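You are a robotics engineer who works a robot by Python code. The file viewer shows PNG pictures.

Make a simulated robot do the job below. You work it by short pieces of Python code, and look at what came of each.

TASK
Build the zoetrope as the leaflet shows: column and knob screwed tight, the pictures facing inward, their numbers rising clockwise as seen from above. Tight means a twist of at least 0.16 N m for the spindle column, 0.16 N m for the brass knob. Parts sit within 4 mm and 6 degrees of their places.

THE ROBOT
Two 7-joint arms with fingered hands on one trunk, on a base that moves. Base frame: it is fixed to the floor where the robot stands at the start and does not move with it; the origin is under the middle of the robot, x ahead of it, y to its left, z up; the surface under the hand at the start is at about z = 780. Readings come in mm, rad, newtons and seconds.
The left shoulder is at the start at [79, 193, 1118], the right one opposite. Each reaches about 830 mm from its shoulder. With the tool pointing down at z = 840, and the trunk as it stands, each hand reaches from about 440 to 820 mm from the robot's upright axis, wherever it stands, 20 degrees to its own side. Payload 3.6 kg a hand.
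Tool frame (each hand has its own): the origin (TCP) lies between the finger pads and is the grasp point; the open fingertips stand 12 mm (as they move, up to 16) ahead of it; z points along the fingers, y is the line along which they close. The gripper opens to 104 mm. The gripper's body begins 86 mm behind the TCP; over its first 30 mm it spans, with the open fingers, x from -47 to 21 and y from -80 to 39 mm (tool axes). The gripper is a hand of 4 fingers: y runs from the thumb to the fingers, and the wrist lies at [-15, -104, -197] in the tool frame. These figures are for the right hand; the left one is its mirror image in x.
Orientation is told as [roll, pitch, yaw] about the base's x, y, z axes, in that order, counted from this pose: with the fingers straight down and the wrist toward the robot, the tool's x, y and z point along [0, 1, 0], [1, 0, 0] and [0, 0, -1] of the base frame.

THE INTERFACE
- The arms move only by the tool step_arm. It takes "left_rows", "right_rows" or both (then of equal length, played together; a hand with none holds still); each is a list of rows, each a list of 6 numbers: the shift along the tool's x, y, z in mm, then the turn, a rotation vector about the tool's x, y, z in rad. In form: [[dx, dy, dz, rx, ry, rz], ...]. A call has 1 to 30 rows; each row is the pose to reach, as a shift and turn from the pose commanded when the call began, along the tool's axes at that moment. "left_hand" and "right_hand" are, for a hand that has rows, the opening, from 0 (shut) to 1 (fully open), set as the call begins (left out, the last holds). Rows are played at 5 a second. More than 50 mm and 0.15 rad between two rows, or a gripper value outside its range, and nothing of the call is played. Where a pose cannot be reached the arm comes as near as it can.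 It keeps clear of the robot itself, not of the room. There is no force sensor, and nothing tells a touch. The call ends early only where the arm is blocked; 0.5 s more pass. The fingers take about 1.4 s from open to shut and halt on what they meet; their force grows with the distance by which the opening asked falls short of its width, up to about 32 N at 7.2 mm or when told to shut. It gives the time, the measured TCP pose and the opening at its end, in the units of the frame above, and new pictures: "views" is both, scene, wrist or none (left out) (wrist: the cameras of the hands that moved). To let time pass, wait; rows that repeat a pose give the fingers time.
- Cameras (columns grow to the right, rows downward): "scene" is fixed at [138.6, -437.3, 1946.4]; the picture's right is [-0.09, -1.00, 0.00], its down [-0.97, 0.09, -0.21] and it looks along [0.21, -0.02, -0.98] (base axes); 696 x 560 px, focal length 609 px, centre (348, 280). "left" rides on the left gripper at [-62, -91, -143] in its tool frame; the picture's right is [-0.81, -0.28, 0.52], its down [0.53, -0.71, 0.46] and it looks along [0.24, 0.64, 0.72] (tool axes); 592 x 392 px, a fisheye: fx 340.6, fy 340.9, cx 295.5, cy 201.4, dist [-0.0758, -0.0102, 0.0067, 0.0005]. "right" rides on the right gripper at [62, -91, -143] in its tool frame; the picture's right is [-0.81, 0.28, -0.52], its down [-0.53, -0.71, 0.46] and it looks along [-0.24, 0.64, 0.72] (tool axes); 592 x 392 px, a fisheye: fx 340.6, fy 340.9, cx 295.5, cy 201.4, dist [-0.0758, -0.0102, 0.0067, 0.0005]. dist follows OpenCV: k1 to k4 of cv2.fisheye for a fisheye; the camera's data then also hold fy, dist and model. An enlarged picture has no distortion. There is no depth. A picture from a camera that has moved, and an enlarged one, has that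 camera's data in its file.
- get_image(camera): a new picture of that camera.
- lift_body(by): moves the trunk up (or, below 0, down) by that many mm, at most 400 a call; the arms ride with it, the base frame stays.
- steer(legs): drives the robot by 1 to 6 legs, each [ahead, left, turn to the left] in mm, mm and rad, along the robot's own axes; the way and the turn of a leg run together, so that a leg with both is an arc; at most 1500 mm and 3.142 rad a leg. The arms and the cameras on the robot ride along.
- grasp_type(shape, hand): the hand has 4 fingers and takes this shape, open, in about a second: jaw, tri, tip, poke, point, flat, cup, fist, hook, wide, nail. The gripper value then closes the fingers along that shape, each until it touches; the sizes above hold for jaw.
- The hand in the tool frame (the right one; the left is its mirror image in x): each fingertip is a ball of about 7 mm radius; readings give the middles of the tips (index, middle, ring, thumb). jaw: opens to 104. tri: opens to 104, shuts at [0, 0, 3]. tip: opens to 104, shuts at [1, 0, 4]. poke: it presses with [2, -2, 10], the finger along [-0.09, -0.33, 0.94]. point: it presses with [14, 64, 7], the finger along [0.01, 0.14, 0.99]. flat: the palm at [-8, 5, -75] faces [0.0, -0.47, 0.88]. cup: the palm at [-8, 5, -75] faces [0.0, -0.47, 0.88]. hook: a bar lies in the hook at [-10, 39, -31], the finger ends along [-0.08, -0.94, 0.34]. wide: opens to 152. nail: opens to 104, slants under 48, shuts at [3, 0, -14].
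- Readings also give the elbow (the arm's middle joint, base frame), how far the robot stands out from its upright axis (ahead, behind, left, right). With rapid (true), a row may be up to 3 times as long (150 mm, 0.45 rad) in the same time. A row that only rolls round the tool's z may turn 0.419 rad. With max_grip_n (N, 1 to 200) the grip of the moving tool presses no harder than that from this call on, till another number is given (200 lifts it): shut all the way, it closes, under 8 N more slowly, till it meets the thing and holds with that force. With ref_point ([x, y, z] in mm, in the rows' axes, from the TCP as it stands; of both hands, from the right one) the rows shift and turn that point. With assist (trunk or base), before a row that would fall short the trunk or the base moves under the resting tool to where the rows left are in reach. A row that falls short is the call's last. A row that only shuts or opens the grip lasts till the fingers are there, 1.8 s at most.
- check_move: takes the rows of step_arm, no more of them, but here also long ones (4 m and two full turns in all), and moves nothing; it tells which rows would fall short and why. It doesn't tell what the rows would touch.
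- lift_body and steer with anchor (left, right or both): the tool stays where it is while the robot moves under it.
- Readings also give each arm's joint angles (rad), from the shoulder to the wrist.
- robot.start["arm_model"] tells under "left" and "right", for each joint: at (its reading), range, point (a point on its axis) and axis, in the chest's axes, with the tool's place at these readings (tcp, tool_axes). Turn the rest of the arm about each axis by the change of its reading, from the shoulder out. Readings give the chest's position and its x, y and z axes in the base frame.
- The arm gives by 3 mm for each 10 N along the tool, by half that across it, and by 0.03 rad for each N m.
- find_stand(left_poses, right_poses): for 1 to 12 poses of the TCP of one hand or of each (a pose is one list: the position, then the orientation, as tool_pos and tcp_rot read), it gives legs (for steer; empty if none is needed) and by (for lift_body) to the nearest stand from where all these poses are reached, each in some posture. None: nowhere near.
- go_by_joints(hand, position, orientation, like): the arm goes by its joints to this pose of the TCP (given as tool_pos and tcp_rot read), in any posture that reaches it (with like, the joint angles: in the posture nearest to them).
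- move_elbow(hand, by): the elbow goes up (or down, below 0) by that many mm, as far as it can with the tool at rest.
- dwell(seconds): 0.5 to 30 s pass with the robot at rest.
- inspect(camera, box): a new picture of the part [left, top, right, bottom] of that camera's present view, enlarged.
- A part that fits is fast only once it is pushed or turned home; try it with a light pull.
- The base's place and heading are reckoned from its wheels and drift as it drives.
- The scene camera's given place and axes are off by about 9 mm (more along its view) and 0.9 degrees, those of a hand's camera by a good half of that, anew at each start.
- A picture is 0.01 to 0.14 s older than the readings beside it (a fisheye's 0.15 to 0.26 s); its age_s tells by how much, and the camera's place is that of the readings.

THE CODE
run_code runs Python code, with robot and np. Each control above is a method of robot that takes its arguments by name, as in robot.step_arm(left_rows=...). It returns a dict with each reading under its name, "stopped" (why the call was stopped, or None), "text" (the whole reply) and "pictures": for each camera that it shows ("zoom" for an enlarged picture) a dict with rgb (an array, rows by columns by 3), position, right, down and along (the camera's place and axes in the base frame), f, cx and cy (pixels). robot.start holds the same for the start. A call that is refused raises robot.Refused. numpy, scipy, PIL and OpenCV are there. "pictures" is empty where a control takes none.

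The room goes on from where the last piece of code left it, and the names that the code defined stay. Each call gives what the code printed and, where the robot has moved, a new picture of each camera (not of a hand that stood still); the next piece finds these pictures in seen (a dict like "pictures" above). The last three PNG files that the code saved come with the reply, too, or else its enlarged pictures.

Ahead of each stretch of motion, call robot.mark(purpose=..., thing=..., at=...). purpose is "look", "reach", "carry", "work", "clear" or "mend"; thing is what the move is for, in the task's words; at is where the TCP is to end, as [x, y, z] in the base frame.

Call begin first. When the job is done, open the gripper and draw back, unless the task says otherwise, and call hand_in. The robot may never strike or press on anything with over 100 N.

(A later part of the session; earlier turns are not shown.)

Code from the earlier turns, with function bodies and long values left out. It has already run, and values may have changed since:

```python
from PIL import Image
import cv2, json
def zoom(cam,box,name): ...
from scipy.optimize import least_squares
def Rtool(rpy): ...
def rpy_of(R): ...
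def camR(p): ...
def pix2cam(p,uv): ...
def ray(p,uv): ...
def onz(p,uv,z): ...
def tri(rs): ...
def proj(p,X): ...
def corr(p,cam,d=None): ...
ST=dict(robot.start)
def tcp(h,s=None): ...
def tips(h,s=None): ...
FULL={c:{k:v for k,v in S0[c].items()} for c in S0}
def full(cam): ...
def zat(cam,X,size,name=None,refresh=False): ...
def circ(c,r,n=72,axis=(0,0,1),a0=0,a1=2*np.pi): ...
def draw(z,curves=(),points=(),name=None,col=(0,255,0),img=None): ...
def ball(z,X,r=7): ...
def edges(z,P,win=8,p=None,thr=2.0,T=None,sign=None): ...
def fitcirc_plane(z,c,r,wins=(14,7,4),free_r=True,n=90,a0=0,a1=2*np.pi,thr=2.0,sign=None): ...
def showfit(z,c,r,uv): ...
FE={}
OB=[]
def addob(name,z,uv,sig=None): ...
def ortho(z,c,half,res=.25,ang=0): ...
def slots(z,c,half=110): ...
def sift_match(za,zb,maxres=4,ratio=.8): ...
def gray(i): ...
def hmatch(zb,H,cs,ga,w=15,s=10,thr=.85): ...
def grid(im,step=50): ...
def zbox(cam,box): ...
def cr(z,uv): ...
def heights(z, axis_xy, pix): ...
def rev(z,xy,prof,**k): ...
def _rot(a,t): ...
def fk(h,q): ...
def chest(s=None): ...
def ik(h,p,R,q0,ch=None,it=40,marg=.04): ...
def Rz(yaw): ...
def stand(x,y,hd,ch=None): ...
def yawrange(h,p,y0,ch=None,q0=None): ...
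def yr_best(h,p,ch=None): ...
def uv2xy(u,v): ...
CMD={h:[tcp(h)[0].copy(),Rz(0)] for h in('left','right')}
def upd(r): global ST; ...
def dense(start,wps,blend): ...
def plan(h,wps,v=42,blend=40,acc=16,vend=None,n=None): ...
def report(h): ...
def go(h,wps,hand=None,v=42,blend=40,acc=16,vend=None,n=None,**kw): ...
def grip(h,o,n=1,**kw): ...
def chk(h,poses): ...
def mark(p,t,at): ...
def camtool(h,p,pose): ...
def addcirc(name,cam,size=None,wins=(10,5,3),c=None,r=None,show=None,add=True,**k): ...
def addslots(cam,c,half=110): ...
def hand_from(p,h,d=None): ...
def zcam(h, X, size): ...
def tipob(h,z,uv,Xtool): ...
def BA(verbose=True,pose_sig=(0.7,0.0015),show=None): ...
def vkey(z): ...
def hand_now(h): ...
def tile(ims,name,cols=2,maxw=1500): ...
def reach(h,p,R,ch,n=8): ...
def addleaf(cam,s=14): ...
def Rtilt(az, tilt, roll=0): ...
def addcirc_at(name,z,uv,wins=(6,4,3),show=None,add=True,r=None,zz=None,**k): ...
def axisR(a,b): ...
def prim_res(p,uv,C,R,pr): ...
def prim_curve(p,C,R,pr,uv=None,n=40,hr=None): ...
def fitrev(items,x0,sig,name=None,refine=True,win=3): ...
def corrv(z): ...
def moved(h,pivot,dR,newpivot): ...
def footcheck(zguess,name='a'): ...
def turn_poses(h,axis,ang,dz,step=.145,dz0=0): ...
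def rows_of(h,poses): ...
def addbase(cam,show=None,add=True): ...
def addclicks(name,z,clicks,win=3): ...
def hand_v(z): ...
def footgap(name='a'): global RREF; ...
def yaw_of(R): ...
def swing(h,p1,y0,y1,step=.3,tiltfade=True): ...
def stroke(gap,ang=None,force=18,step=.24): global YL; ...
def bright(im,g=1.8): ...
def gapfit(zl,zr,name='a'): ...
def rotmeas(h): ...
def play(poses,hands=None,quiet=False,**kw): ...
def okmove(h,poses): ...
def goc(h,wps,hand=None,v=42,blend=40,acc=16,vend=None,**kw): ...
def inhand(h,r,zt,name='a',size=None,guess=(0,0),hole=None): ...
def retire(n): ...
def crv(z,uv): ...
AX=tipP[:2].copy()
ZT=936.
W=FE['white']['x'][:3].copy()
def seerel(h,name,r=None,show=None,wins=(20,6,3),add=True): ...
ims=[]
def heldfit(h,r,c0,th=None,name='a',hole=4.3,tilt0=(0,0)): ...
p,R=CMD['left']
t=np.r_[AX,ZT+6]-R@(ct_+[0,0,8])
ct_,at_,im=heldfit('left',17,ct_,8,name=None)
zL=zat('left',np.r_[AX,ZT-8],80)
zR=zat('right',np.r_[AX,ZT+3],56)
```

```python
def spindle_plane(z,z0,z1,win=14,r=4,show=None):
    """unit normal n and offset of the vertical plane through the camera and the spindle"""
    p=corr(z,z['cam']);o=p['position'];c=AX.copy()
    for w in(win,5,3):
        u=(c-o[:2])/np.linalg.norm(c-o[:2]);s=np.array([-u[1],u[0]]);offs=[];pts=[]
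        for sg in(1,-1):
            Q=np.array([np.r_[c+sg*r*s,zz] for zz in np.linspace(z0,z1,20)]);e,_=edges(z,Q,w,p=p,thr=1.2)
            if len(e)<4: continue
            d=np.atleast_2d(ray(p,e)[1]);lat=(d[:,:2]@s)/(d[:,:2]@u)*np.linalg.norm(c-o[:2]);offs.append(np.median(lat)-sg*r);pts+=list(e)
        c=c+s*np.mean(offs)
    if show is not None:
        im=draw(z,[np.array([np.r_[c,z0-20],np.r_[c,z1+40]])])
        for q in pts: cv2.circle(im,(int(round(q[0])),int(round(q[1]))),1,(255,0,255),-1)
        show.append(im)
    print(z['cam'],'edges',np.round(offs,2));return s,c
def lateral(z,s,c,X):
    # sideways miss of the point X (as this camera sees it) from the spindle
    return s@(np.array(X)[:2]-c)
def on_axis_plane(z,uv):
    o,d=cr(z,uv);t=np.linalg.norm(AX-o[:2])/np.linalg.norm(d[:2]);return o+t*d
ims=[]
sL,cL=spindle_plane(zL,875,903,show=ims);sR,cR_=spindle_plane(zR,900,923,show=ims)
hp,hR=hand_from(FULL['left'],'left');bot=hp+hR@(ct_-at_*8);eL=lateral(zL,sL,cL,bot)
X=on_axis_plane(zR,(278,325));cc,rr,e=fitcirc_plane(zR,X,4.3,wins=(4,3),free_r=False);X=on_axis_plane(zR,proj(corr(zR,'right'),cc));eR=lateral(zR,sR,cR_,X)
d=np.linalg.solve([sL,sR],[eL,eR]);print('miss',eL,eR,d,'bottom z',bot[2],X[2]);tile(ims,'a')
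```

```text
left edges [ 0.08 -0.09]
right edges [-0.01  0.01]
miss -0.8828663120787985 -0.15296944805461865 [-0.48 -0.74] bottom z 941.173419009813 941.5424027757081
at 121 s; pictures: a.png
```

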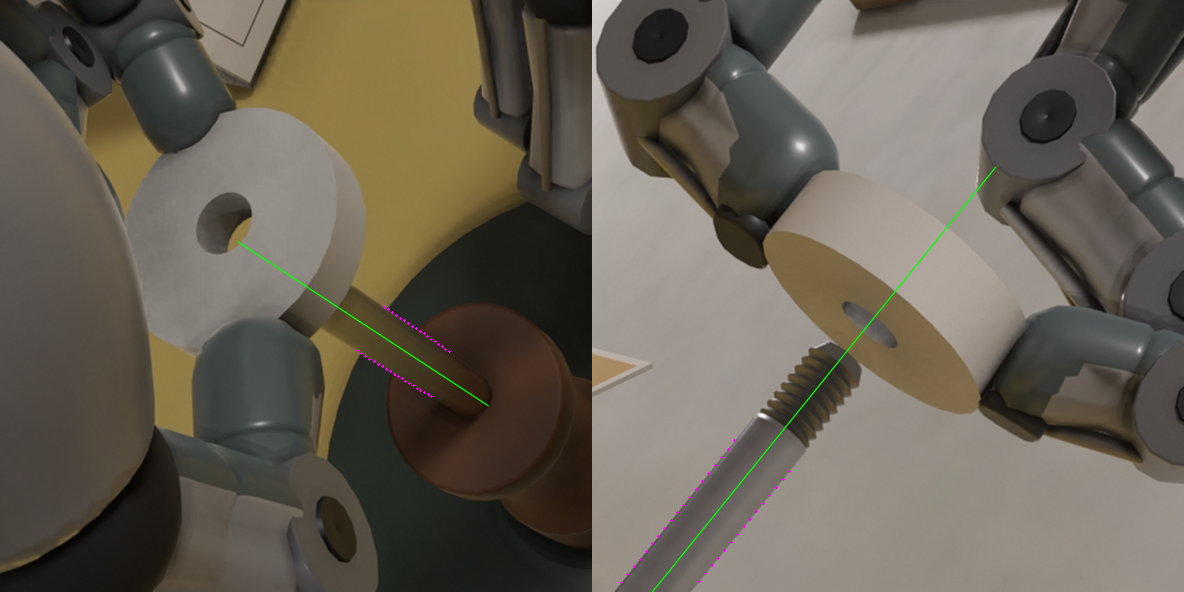

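```python
p,R=CMD['left'];p1=p+np.r_[-d,0]
play({'left':[(p1+[0,0,-k],R) for k in(1.5,3.5,5.5,7.5,10,13,16)]});print(ST['left_fingertips'])
ct2,at2,im=heldfit('left',17,ct_,8,name=None)
full('right');zR=zat('right',np.r_[AX,ZT+3],56);tile([im,zR['rgb']],'a')
```

```text
left t 122.2 pos [ 545.  -210.4  917.9] rpy [ -0.1  -0.1 -59.8] meas-cmd [ 1.17  2.13 -0.27] mrad [-1.9  1.2  4.2] w 28.8
[[-3.1, 20.8, -13.5], [9.0, -3.1, -55.1], [25.3, -5.1, -62.8], [-0.4, -23.7, -14.8]]
top in tool [ -3.07  -0.04 -15.8 ] axis in tool (deg) [-0.09  1.35]
at 122 s; pictures: scene, left, a.png
```

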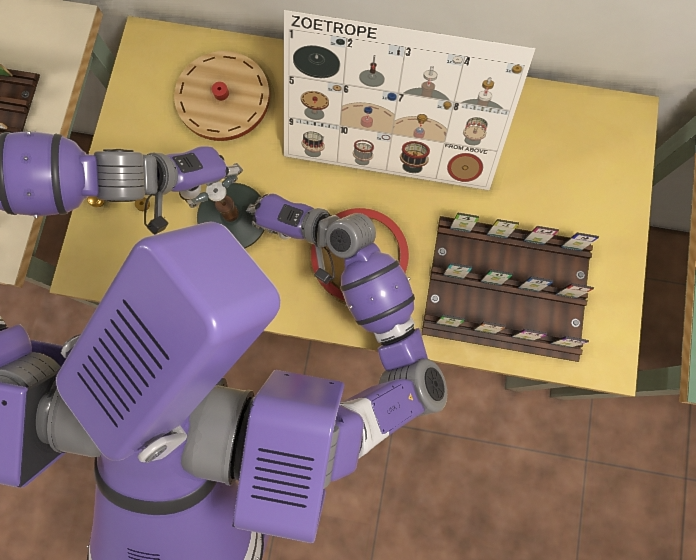

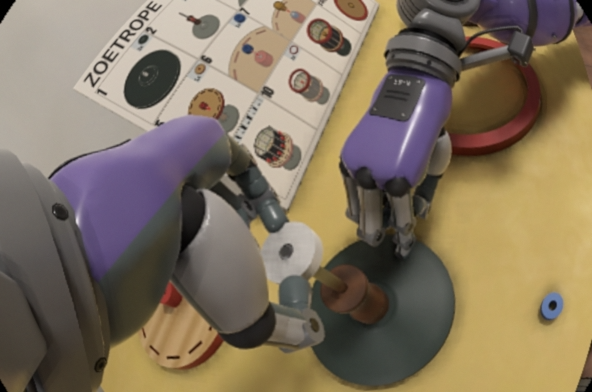

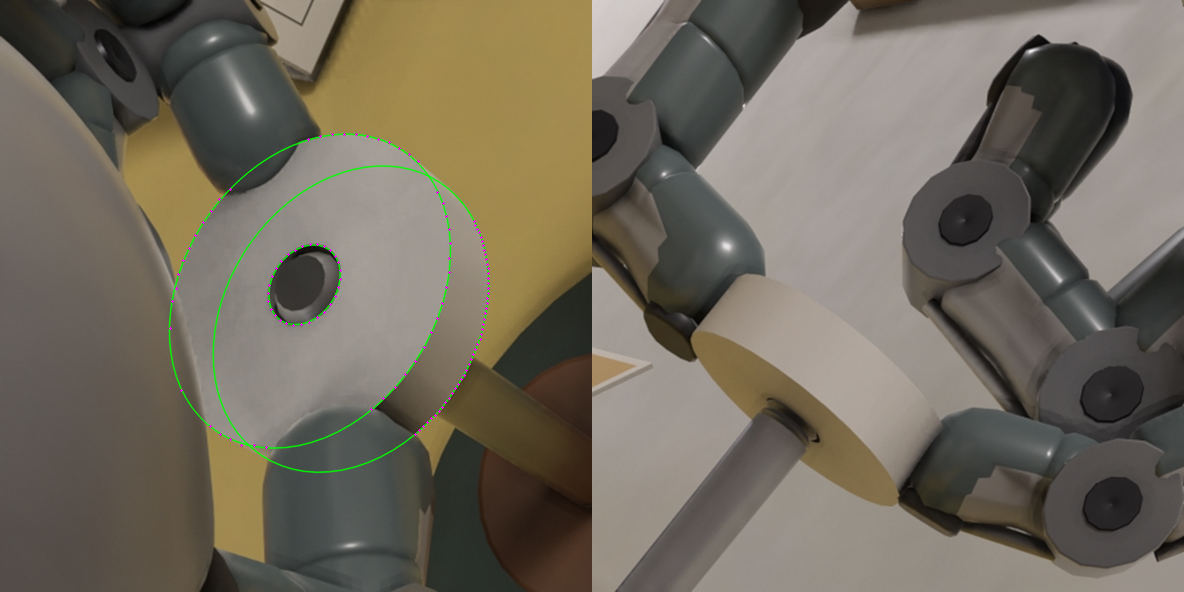

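```python
p,R=CMD['left']
play({'left':[(p+[0,0,-k],R) for k in(5,12,20,27)]});print(ST['left_fingertips'])
full('right');full('left');zR=zat('right',np.r_[AX,ZT-10],70);zL=zat('left',np.r_[AX,ZT-18],70);tile([zL['rgb'],zR['rgb']],'a')
```

```text
left t 123.5 pos [ 543.9 -211.6  892.1] rpy [ -0.1  -0.1 -59.8] meas-cmd [0.07 0.93 0.93] mrad [-1.9  1.2  4.2] w 28.1
[[-3.1, 20.8, -13.5], [9.2, -2.7, -55.3], [25.3, -5.1, -62.8], [-1.7, -21.6, -15.4]]
at 123 s; pictures: scene, left, a.png
```

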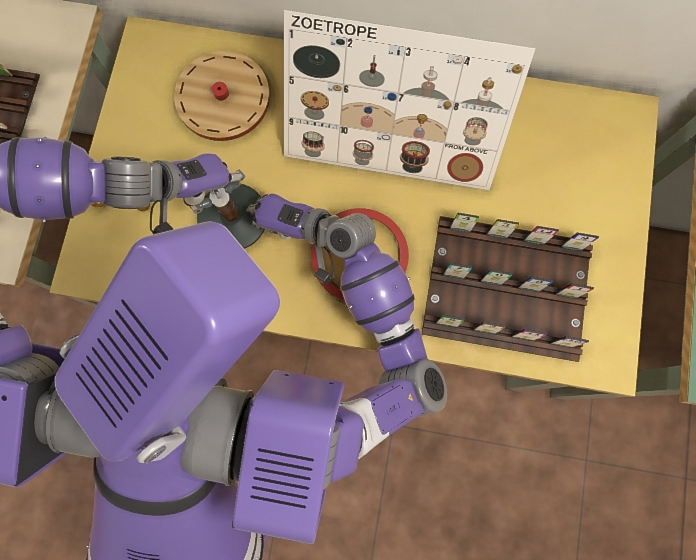

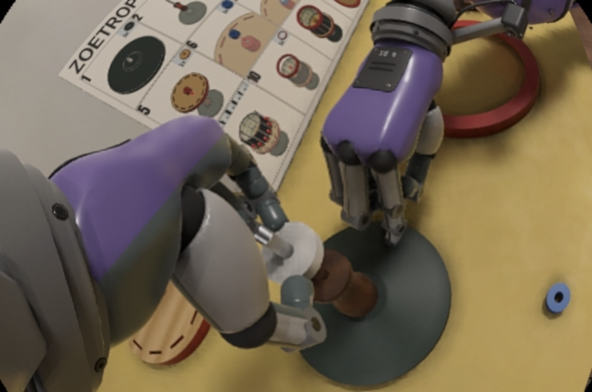

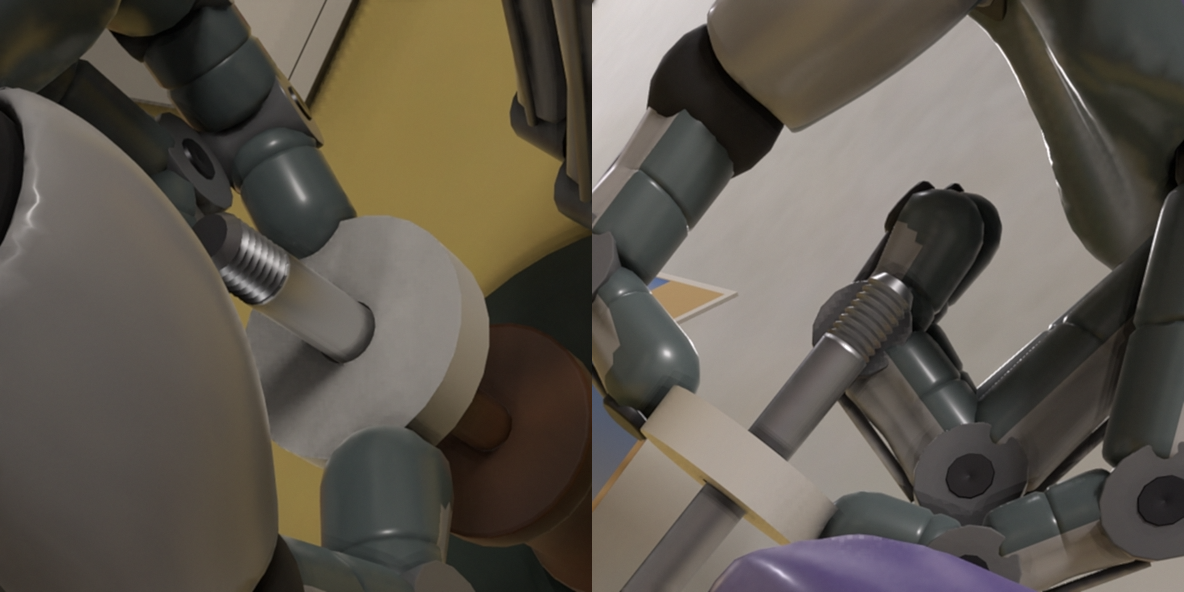

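```python
p,R=CMD['left']
play({'left':[(p+[0,0,-k],R) for k in(6,14,22,28,32,34)]})
mark('clear','white washer',np.r_[AX,955])
grip('left',44/104);full('right');zW=zat('right',np.r_[AX,868],60)
B=FE['brass']['x'][:3].copy();p,R=CMD['left']
mark('reach','brass washer',np.r_[B[:2],774])
tb=np.r_[B[:2],786]-R@[-2.2,0,0]
goc('left',[(p+[0,0,105],R),(np.r_[tb[:2],900],R),(tb,R)],blend=[22,60],vend=4,v=38);print(ST['left_fingertips'])
ims=[];c=seerel('left','brass',show=ims,add=False,wins=(20,6,3));full('right');ims.append(zat('right',np.r_[AX,885],80)['rgb']);tile(ims,'a')
```

```text
left t 125.0 pos [ 544.4 -212.   857.1] rpy [ -0.1  -0.2 -59.8] meas-cmd [ 0.57  0.53 -0.07] mrad [-3.6  0.2  4.2] w 28.1
left t 126.5 pos [ 544.2 -212.1  857.1] rpy [ -0.1  -0.1 -59.8] meas-cmd [ 0.37  0.43 -0.07] mrad [-1.9  1.2  4.2] w 43.3
left t 129.6 pos [585.8 -32.2 783.1] rpy [ -0.1   0.  -59.8] meas-cmd [-0.03 -0.14 -2.9 ] mrad [-1.   1.7  4.2] w 43.3
[[-1.4, 29.4, -14.0], [9.4, -3.7, -48.2], [24.9, -6.5, -56.7], [-1.1, -29.6, -15.2]]
brass left [583.06 -32.66 789.54] 13.99 88 d [-0.87  0.5   0.  ]
brass in tool [-3.29 -0.87 -5.42] hand-cmd by picture [ 1.36 -0.21 -1.89]
at 130 s; pictures: scene, left, a.png
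```

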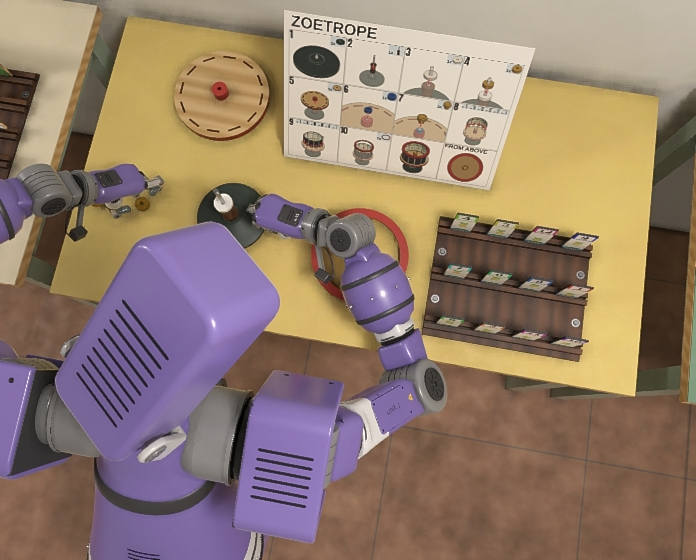

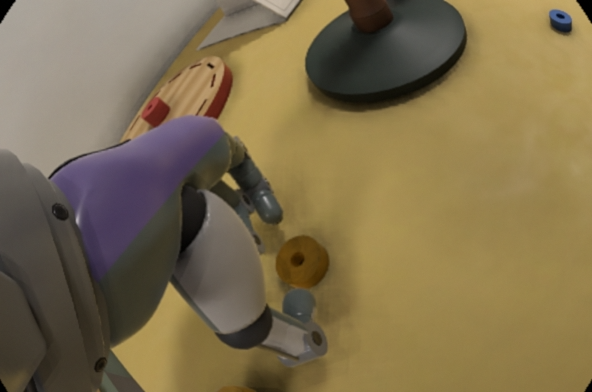

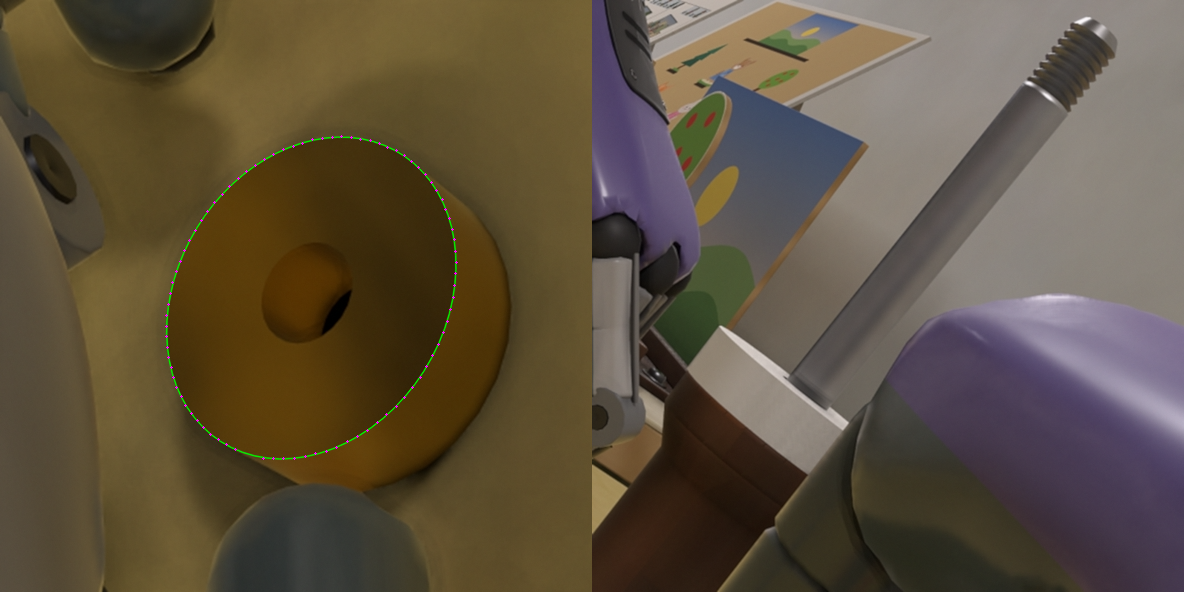

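```python
p,R=CMD['left'];t=p+R@[-.7,-.5,0];t[2]=773.6
play({'left':[(np.r_[t[:2],zz],R) for zz in(781,776,773.6)]},{'left':38/104})
c=seerel('left','brass',add=False,wins=(14,6,3))
assert abs(c[0]+2.3)<1.8 and abs(c[1])<2.5,c
play({'left':[tuple(CMD['left'])]*7},{'left':0},max_grip_n=5);print(ST['left_fingertips'])
retire('brass')
p,R=CMD['left'];mark('carry','brass washer',np.r_[AX,935])
play({'left':[(p+[0,0,d],R) for d in(4,11,19,27,35)]});print(ST['left_fingertips'])
ct_,at_,im=heldfit('left',14,(-2.6,0,-17),10)
```

```text
left t 130.7 pos [585.3 -30.3 772.6] rpy [ -0.1  -0.2 -59.8] meas-cmd [ 0.33  1.67 -1.  ] mrad [-3.6  0.2  4.2] w 37.3
brass left [584.18 -33.5  789.54] 14.08 76 d [ 0.26 -0.34  0.  ]
brass in tool [ -3.02   1.21 -17.15] hand-cmd by picture [ 0.94  1.29 -1.23]
left t 132.5 pos [584.8 -29.7 773.6] rpy [ -0.1  -0.1 -59.8] meas-cmd [-0.17  2.27  0.  ] mrad [-1.9  1.2  4.2] w 22.4
[[-3.2, 18.2, -13.7], [8.3, -2.7, -54.3], [25.8, -7.6, -63.3], [-1.5, -19.0, -15.2]]
left t 133.9 pos [585.2 -31.4 808.4] rpy [ -0.1  -0.1 -59.8] meas-cmd [ 0.23  0.57 -0.2 ] mrad [-1.9  1.2  4.2] w 21.9
[[-3.2, 18.2, -13.7], [9.6, -2.2, -56.6], [25.1, -4.4, -63.5], [-1.5, -19.0, -15.2]]
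top in tool [ -4.07   0.37 -17.23] axis in tool (deg) [-0.79  1.36]
at 134 s; pictures: scene, left, a.png
```

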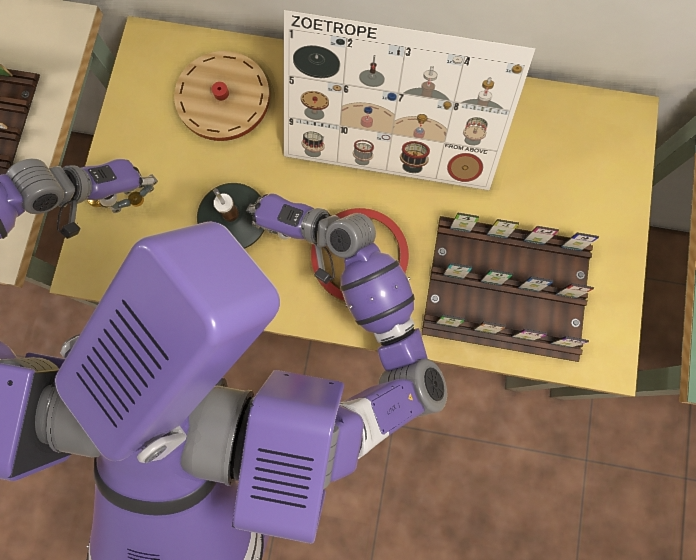

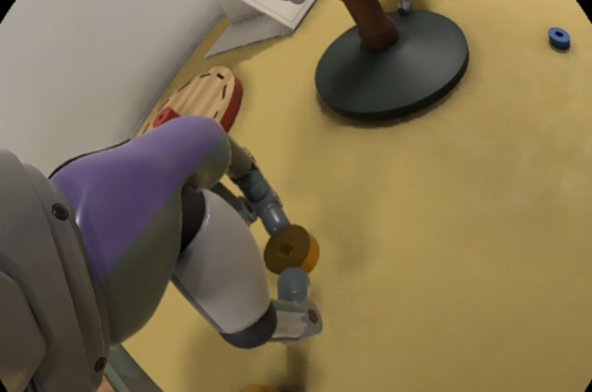

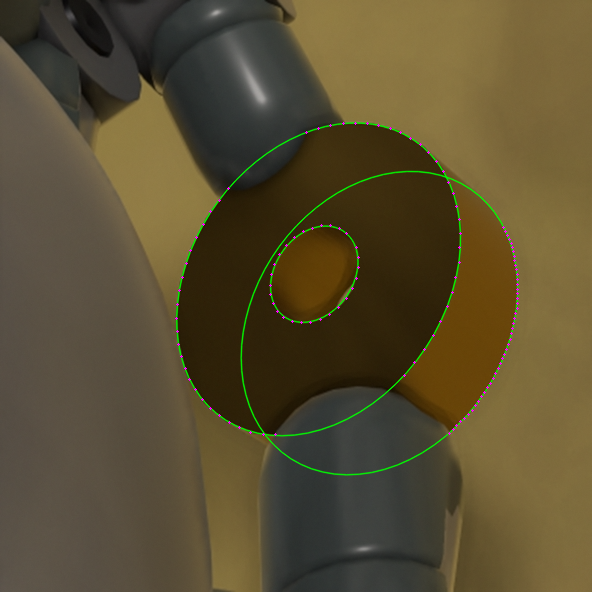

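```python
def over_tip(h,ct_,th,via,corr_=(0,0),v=30):
    p,R=CMD[h];t=np.r_[AX+corr_,ZT+5.5]-R@(ct_+[0,0,th]);mark('carry',via,t)
    goc(h,[(np.r_[p[:2]+(t-p)[:2]*.15,t[2]+28],R),(t+[0,0,24],R),(t,R)],v=v,acc=9,blend=[55,16],vend=2.5);print(ST[h+'_fingertips'])
def align(ct_,r,th,name='a'):
    ct_,at_,im=heldfit('left',r,ct_,th,name=None);full('right')
    zL=zat('left',np.r_[AX,ZT-12],80);zR=zat('right',np.r_[AX,ZT+3],56);ims=[im]
    sL,cL=spindle_plane(zL,885,908,show=ims);sR,cR_=spindle_plane(zR,900,923)
    hp,hR=hand_from(FULL['left'],'left');bot=hp+hR@(ct_-at_*th);eL=lateral(zL,sL,cL,bot)
    cc,rr,e=fitcirc_plane(zR,np.r_[cR_,bot[2]],r,wins=(18,8,4,3),free_r=False,thr=1.2);X=on_axis_plane(zR,proj(corr(zR,'right'),cc))
    cc,rr,e=fitcirc_plane(zR,X,4.3,wins=(6,3),free_r=False,thr=1.);X=on_axis_plane(zR,proj(corr(zR,'right'),cc));eR=lateral(zR,sR,cR_,X)
    ims.append(draw(zR,[np.array([np.r_[cR_,900],np.r_[cR_,950]]),circ(cc,4.3),circ(cc,r)]))
    d=np.linalg.solve([sL,sR],[eL,eR]);print('miss',round(eL,2),round(eR,2),d,'bottom z',bot[2],X[2]);tile(ims,name);return ct_,d
over_tip('left',ct_,10,'brass washer',(.2,.2))
ct_,d=align(ct_,14,10)
```

```text
left t 137.1 pos [ 546.3 -212.4  935. ] rpy [ -0.1  -0.1 -59.8] meas-cmd [ 1.85 -0.27  0.73] mrad [-1.9  1.2  4.2] w 21.4
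[[-3.3, 17.7, -14.1], [9.6, -2.2, -56.6], [25.1, -4.4, -63.5], [-1.5, -19.0, -15.2]]
top in tool [ -3.97  -0.3  -16.86] axis in tool (deg) [-1.65 -0.41]
left edges [-0.03  0.02]
right edges [-0.02  0.03]
miss 1.37 1.37 [-0.27  1.72] bottom z 941.5723082421116 943.1905527148253
at 137 s; pictures: scene, left, a.png
```

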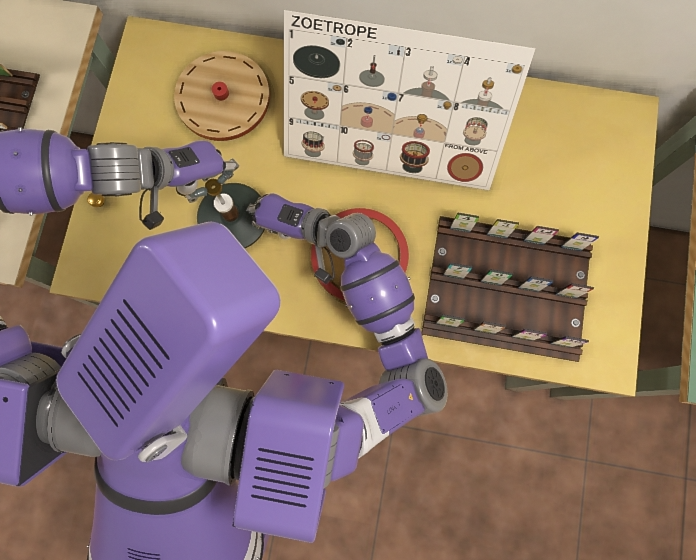

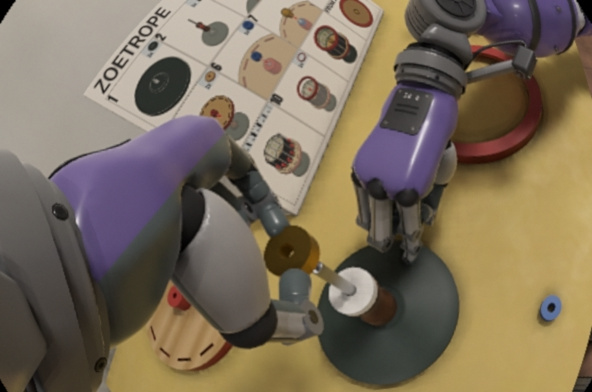

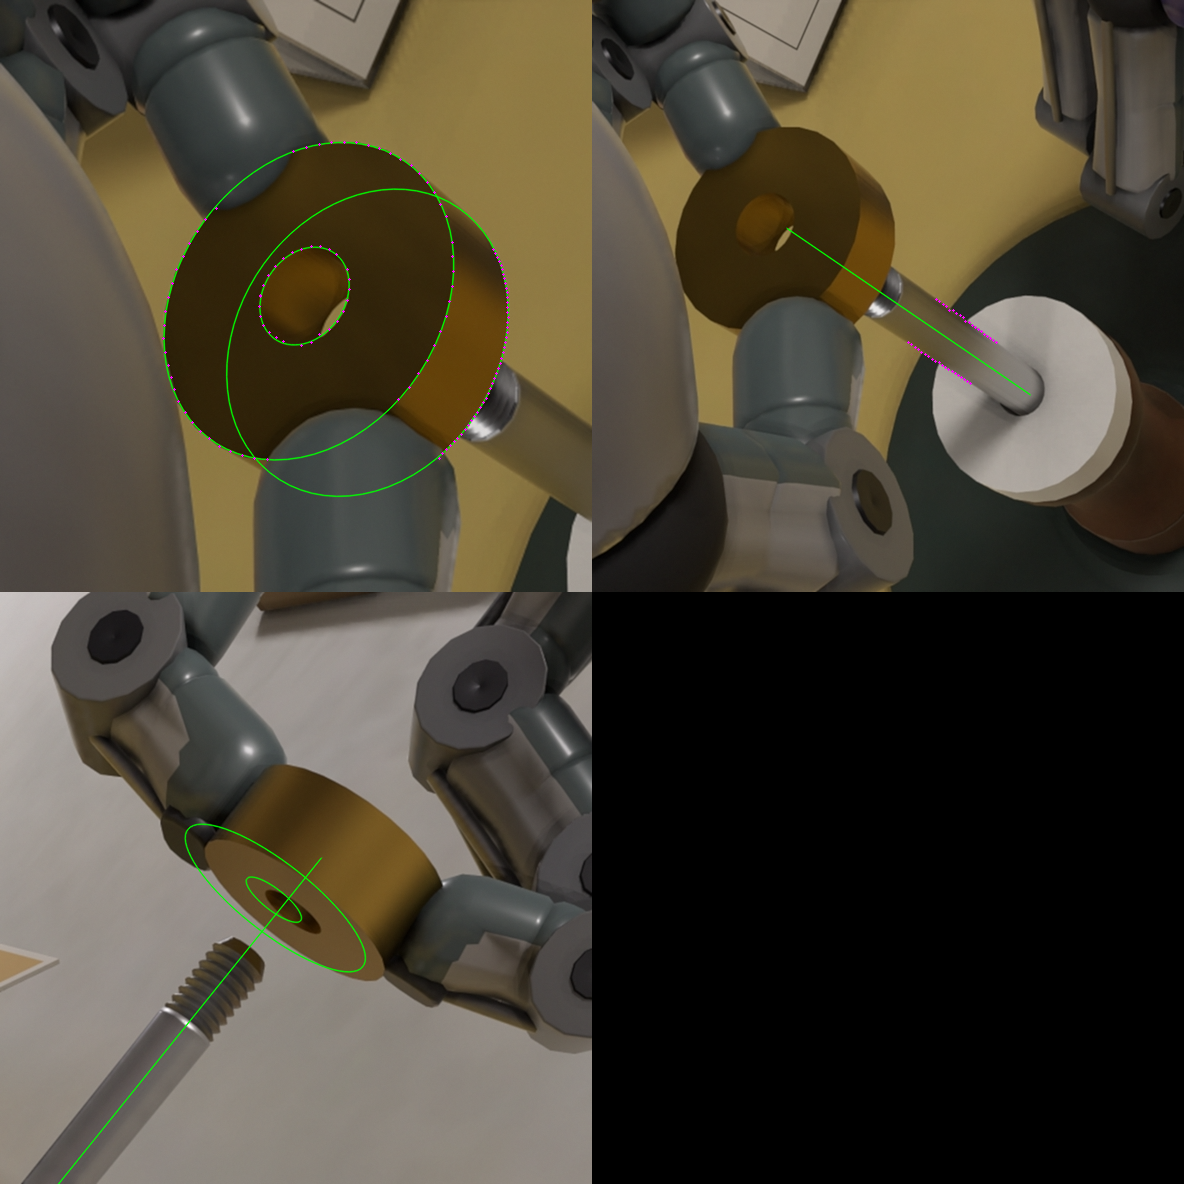

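```python
def align2(uv,ct_,at_,th,r=None,show=True):
    zL=zat('left',np.r_[AX,ZT-12],80);zR=zat('right',np.r_[AX,ZT+3],56)
    sL,cL=spindle_plane(zL,*SPZ);sR,cR_=spindle_plane(zR,900,923)
    hp,hR=hand_from(FULL['left'],'left');bot=hp+hR@(ct_-at_*th);eL=lateral(zL,sL,cL,bot)
    X=on_axis_plane(zR,uv);cc,rr,e=fitcirc_plane(zR,X,4.3,wins=(3,3),free_r=False,thr=1.);X=on_axis_plane(zR,proj(corr(zR,'right'),cc));eR=lateral(zR,sR,cR_,X)
    draw(zR,[np.array([np.r_[cR_,900],np.r_[cR_,950]]),circ(cc,4.3)],name='a')
    d=np.linalg.solve([sL,sR],[eL,eR]);print('miss',round(eL,2),round(eR,2),d,'bottom z',bot[2],X[2]);return d
SPZ=(885,908)
ct_,at_,im=heldfit('left',14,ct_,10,name=None)
d=align2((293,319),ct_,at_,10)
```

```text
top in tool [ -3.9   -0.17 -16.74] axis in tool (deg) [-1.64 -0.46]
left edges [-0.02  0.02]
right edges [-0.03  0.03]
miss 1.36 -1.44 [2.25 0.31] bottom z 941.4489200286914 943.511136643052
at 137 s; pictures: a.png
```

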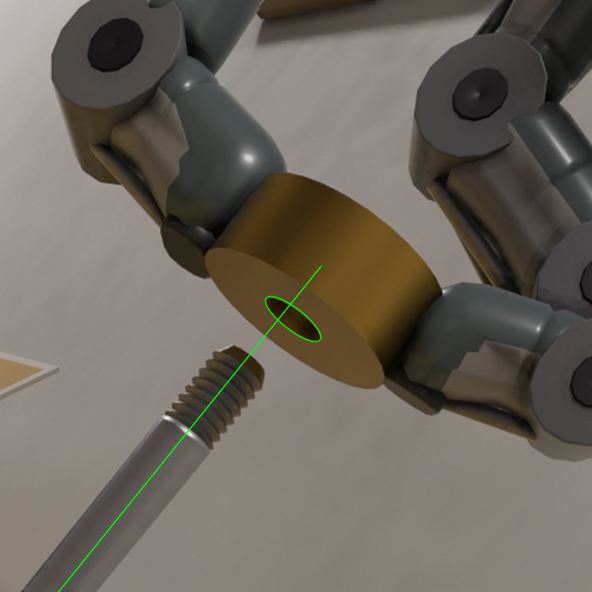

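```python
p,R=CMD['left'];p1=p+np.r_[-d,-3]
play({'left':[((p+p1)/2,R),(p1,R)]})
full('right');ct_,at_,im=heldfit('left',14,ct_,10,name=None)
zR=zat('right',np.r_[AX,ZT+3],56);uv=proj(corr(zR,'right'),np.r_[spindle_plane(zR,900,923)[1],940.4])
d=align2(uv,ct_,at_,10)
```

```text
left t 137.8 pos [ 543.2 -212.3  932.3] rpy [ -0.1  -0.1 -59.8] meas-cmd [1.   0.14 1.03] mrad [-1.9  1.2  4.2] w 21.4
top in tool [ -3.92  -0.21 -16.75] axis in tool (deg) [-1.65 -0.53]
right edges [-0.03  0.03]
left edges [-0.02  0.02]
right edges [-0.03  0.03]
miss 0.74 -0.15 [0.66 0.49] bottom z 936.9478469998307 940.3120050461498
at 138 s; pictures: scene, left, a.png
```

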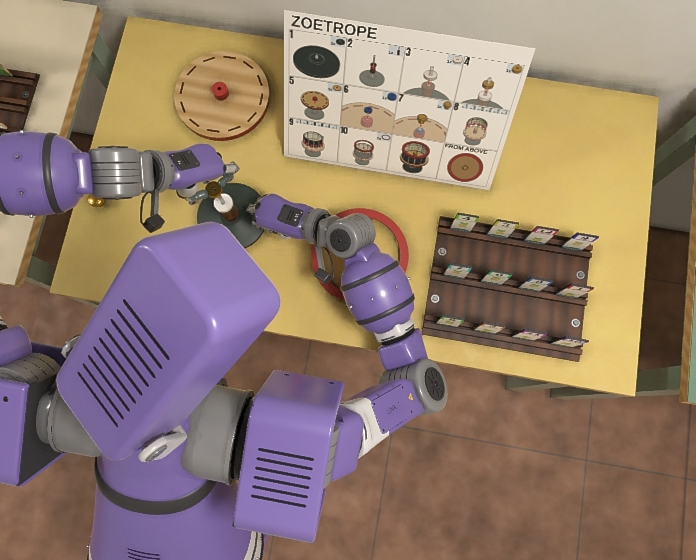

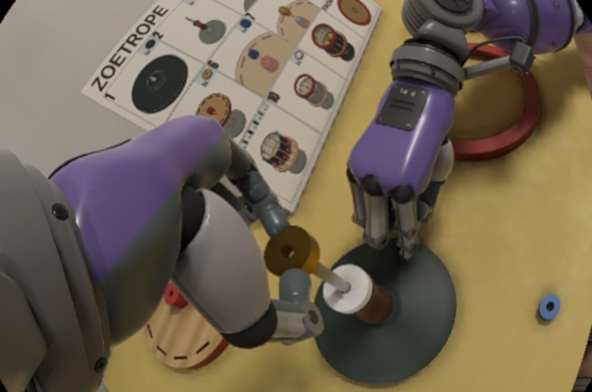

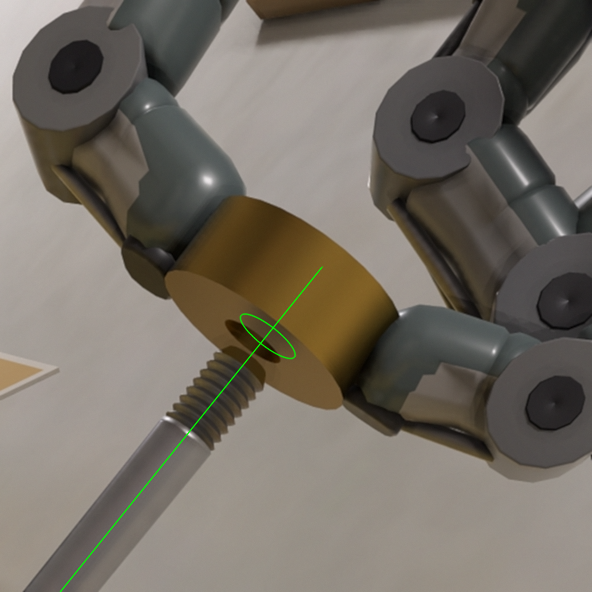

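```python
d=align2((252.5,341),ct_,at_,10)
p,R=CMD['left'];p1=p+np.r_[-d*.8,0]
play({'left':[(p1+[0,0,-k],R) for k in(1,3,5.5,8.5,12,16)]});print(ST['left_fingertips'])
ct2,at2,im=heldfit('left',14,ct_,10,name=None)
assert abs(ct2[2]-ct_[2])<1 and tcp('left')[0][2]-CMD['left'][0][2]<2.5
p,R=CMD['left'];dz=(p[2]-(ct_[2]+10))-873.;print(dz)
ps=plan('left',[(p+[0,0,-dz],R)],v=10,acc=4,vend=2);play({'left':ps})
mark('clear','brass washer',np.r_[AX,960])
grip('left',40/104)
full('right');tile([im,zat('right',np.r_[AX,885],80)['rgb']],'a')
```

```text
left edges [-0.02  0.02]
right edges [-0.03  0.03]
miss 0.74 1.03 [-0.42  1.07] bottom z 936.9478469998307 938.8838062661057
left t 139.4 pos [ 544.1 -212.2  915.4] rpy [ -0.2  -0.1 -59.7] meas-cmd [1.57 1.09 0.13] mrad [-2.9  3.   5.2] w 21.4
[[-3.3, 17.7, -14.1], [9.6, -2.2, -56.6], [25.1, -4.4, -63.5], [-1.5, -19.0, -15.2]]
top in tool [ -3.57  -0.18 -16.82] axis in tool (deg) [-1.86 -0.41]
49.02036250911965
left t 141.3 pos [ 544.2 -212.5  866.5] rpy [ -0.1  -0.1 -59.8] meas-cmd [1.67 0.79 0.25] mrad [-1.9  1.2  4.2] w 21.5
left t 142.8 pos [ 542.8 -212.   867.4] rpy [ -0.1  -0.1 -59.8] meas-cmd [0.27 1.29 1.15] mrad [-1.9  1.2  4.2] w 40.8
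at 143 s; pictures: scene, left, a.png
```

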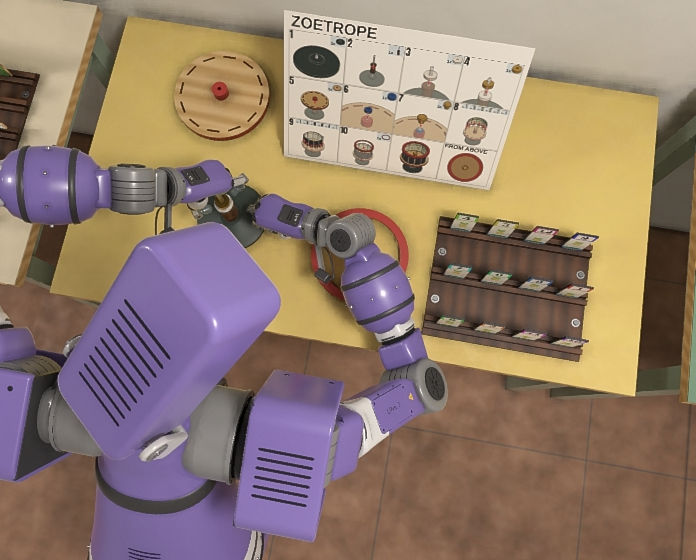

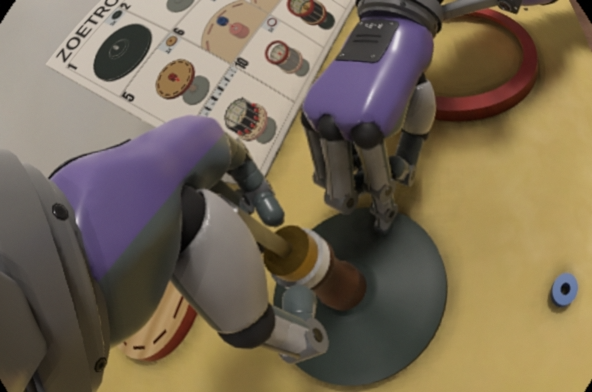

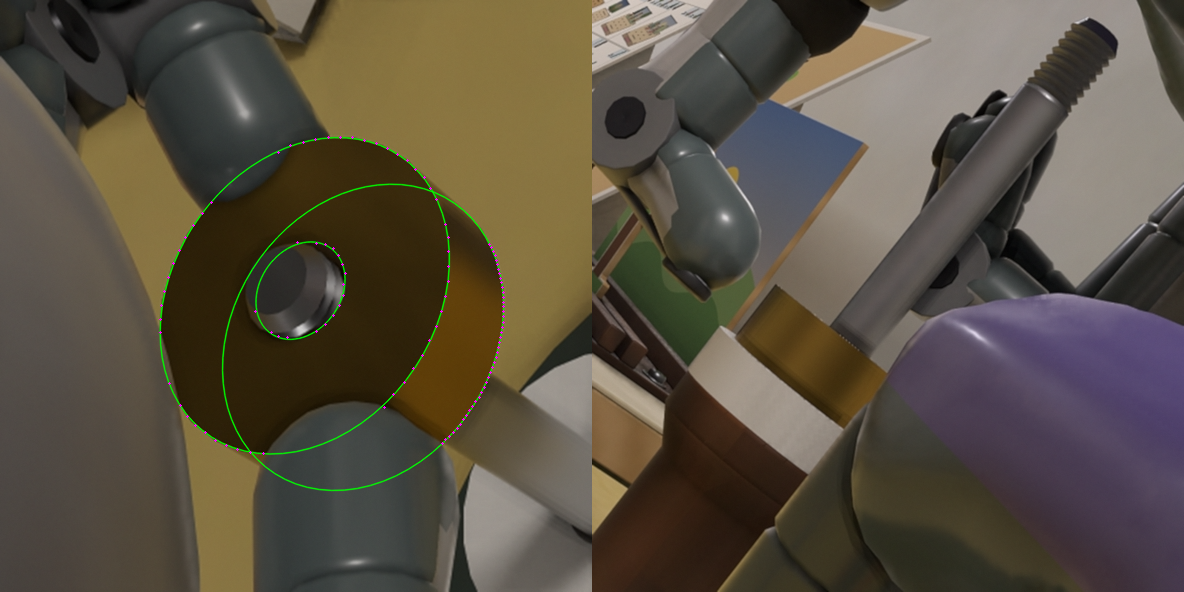

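```python
Hb=FE['hub']['x'][:3].copy();Bl=FE['blue']['x'][:3].copy();print(Hb,Bl)
p,R=CMD['left']
for y in(-50,-35,-15):
    Rr_=Rz(np.radians(y));print(y,okmove('left',plan('left',[(p+[0,0,100],R),(np.r_[Hb[:2],900],Rr_),(np.r_[Hb[:2],809],Rr_),(np.r_[Hb[:2],900],Rr_),(np.r_[AX,990],Rr_),(np.r_[AX,910],Rr_)])))
p,R=CMD['right']
for y in(30,50,70,90,110):
    Rr_=Rz(np.radians(y));print('R',y,okmove('right',plan('right',[(p+[-20,-50,25],R),(np.r_[Bl[:2]+[20,-80],830],Rr_),(np.r_[Bl[:2],820],Rr_),(np.r_[Bl[:2],773],Rr_)])))
```

```text
[ 807.3 -203.9  815.6] [ 379.78 -207.84  788.44]
-50 True
-35 True
-15 True
right hand would fall short: row 8, 9, 10, 11, 12 (row 8: joint 4 at its end (1 is at the shoulder); short by 8.0 mm and 0.052 rad; another posture of the arm reaches the last pose; with assist the robot looks for a place from which the rows are in reach)
R 30 False
R 50 True
R 70 True
R 90 True
R 110 True
at 143 s; pictures: scene
```

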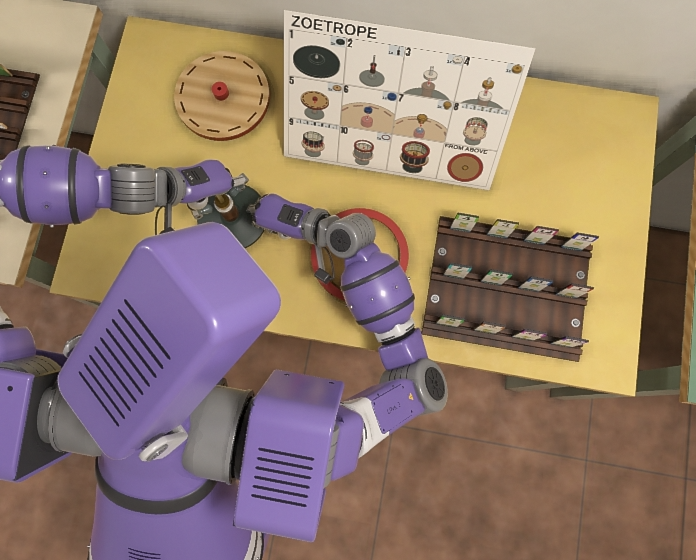

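```python
RD=Rz(np.radians(-35));p,R=CMD['left']
mark('reach','disc',np.r_[Hb[:2],809])
goc('left',[(p+[0,0,100],R),(np.r_[Hb[:2]+[-60,0],940],RD),(np.r_[Hb[:2],880],RD)],blend=[22,50],quiet=True)
upd(robot.grasp_type(shape='tri',hand='left'))
goc('left',[(np.r_[Hb[:2],824],RD)],hand=.5,v=16,acc=8,vend=3)
ims=[];c=seerel('left','hub',show=ims,add=False,wins=(22,6,3));tile(ims,'a');print(ST['left_fingertips'])
```

```text
left t 148.5 pos [ 806.4 -203.4  822.3] rpy [ -0.3  -0.1 -34.9] meas-cmd [-0.9  0.5 -1.7] mrad [-4.7  2.   1.9] w 50.8
hub left [ 807.03 -203.14  815.6 ] 16.08 88 d [-0.27  0.76  0.  ]
hub in tool [ 0.25 -0.45  6.62] hand-cmd by picture [ 0.26 -0.43 -1.77]
[[-8.3, 32.7, 4.4], [9.1, 32.5, 3.8], [24.8, -6.8, -56.3], [0.2, -31.5, 3.6]]
at 148 s; pictures: scene, left, a.png
```

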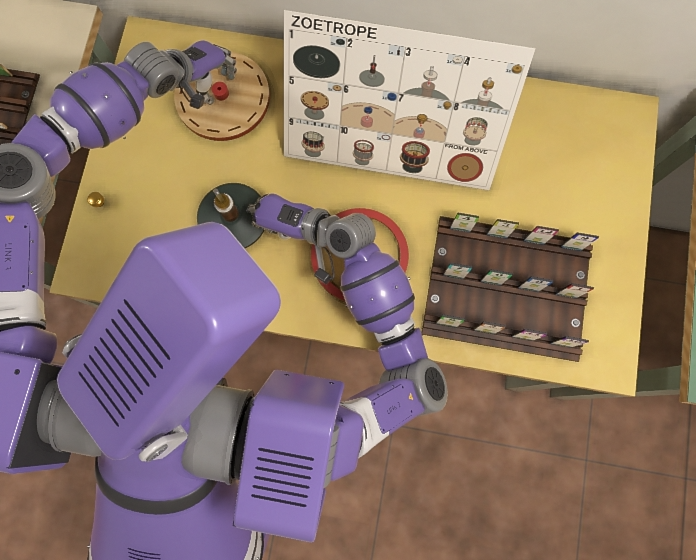

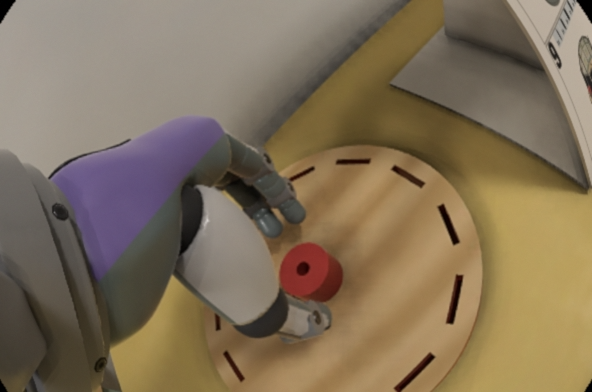

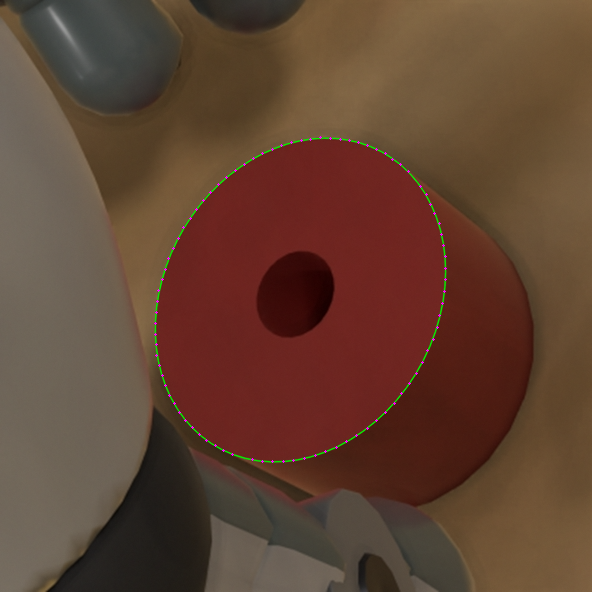

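```python
dc=np.mean([FE['slot%d'%k]['x'] for k in range(12)],0);ims=[]
for k in range(12):
    X=FE['slot%d'%k]['x'];uv=proj(corr(FULL['left'],'left'),X)
    if 330<uv[0]<480 and 150<uv[1]<375:
        z=zat('left',X,44);a=np.arctan2(*(X-dc)[1::-1]);im,f=ortho(z,X,18,.08,a);ims.append(im)
        g=gray(im);m=(g<(np.median(g)+np.percentile(g,3))/2).astype(np.uint8);n,lab,st,cen=cv2.connectedComponentsWithStats(m);i=1+np.argmax(st[1:,4])
        ys,xs=np.nonzero(lab==i);print(k,np.percentile(np.bincount(xs)[xs.min():],50)*.08,np.percentile(np.bincount(ys)[ys.min():],50)*.08)
tile(ims,'a',3)
addcirc('hub','left');addslots('left',dc);BA(show=['hub'],verbose=False)
P=np.array([FE['slot%d'%k]['x'] for k in range(12)]);print(np.linalg.norm(P-P.mean(0),axis=1),P.mean(0),FE['hub']['x'])
p,R=CMD['left'];t=p+R@[.2,.3,0];t[2]=810.5
go('left',[(t,R)],v=7,acc=5,vend=2)
grip('left',0,max_grip_n=24);print(ST['left_fingertips'])
retire('hub')
p,R=CMD['left'];mark('carry','disc',np.r_[AX,975])
play({'left':[(p+[0,0,d],R) for d in(2,6,13,22,30)]});print(ST['left_fingertips'])
ct_,at_,im=heldfit('left',16,(0,-.8,-5.5),None,name='b')
```

```text
5 4.48 26.88
6 4.48 26.88
7 4.32 26.88
8 4.5600000000000005 34.44
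9 4.5600000000000005 26.88
hub left [ 807.03 -203.14  815.6 ] 16.08 88 d [-0.27  0.76  0.  ]
slots 8
[84.26 84.26 84.3  84.29 84.32 84.32 84.29 84.21 84.21 84.22 84.2  84.14] [ 807.08 -203.61  795.98] [ 807.   -203.56  815.83   15.99]
left t 149.7 pos [ 807.4 -203.6  809. ] rpy [ -0.3  -0.1 -34.9] meas-cmd [-0.26  0.3  -1.5 ] mrad [-4.7  2.   1.9] w 52.2
left t 151.4 pos [ 807.4 -203.4  808.8] rpy [ -0.3  -0.1 -34.9] meas-cmd [-0.26  0.5  -1.7 ] mrad [-4.7  2.   1.9] w 22.4
[[-9.0, 17.8, 4.2], [8.6, 15.7, 3.0], [25.4, -6.5, -56.3], [0.0, -20.7, 3.3]]
left t 152.8 pos [ 807.5 -201.9  839.6] rpy [ -0.3  -0.1 -34.9] meas-cmd [-0.16  2.   -0.9 ] mrad [-4.7  2.   1.9] w 19.0
[[-8.9, 19.1, 4.5], [9.7, 15.0, 3.3], [24.9, -4.9, -64.4], [0.4, -19.8, 3.4]]
top in tool [-1.74  0.81 -6.56] axis in tool (deg) [-1.47  1.26]
at 153 s; pictures: scene, left, a.png, b.png
```

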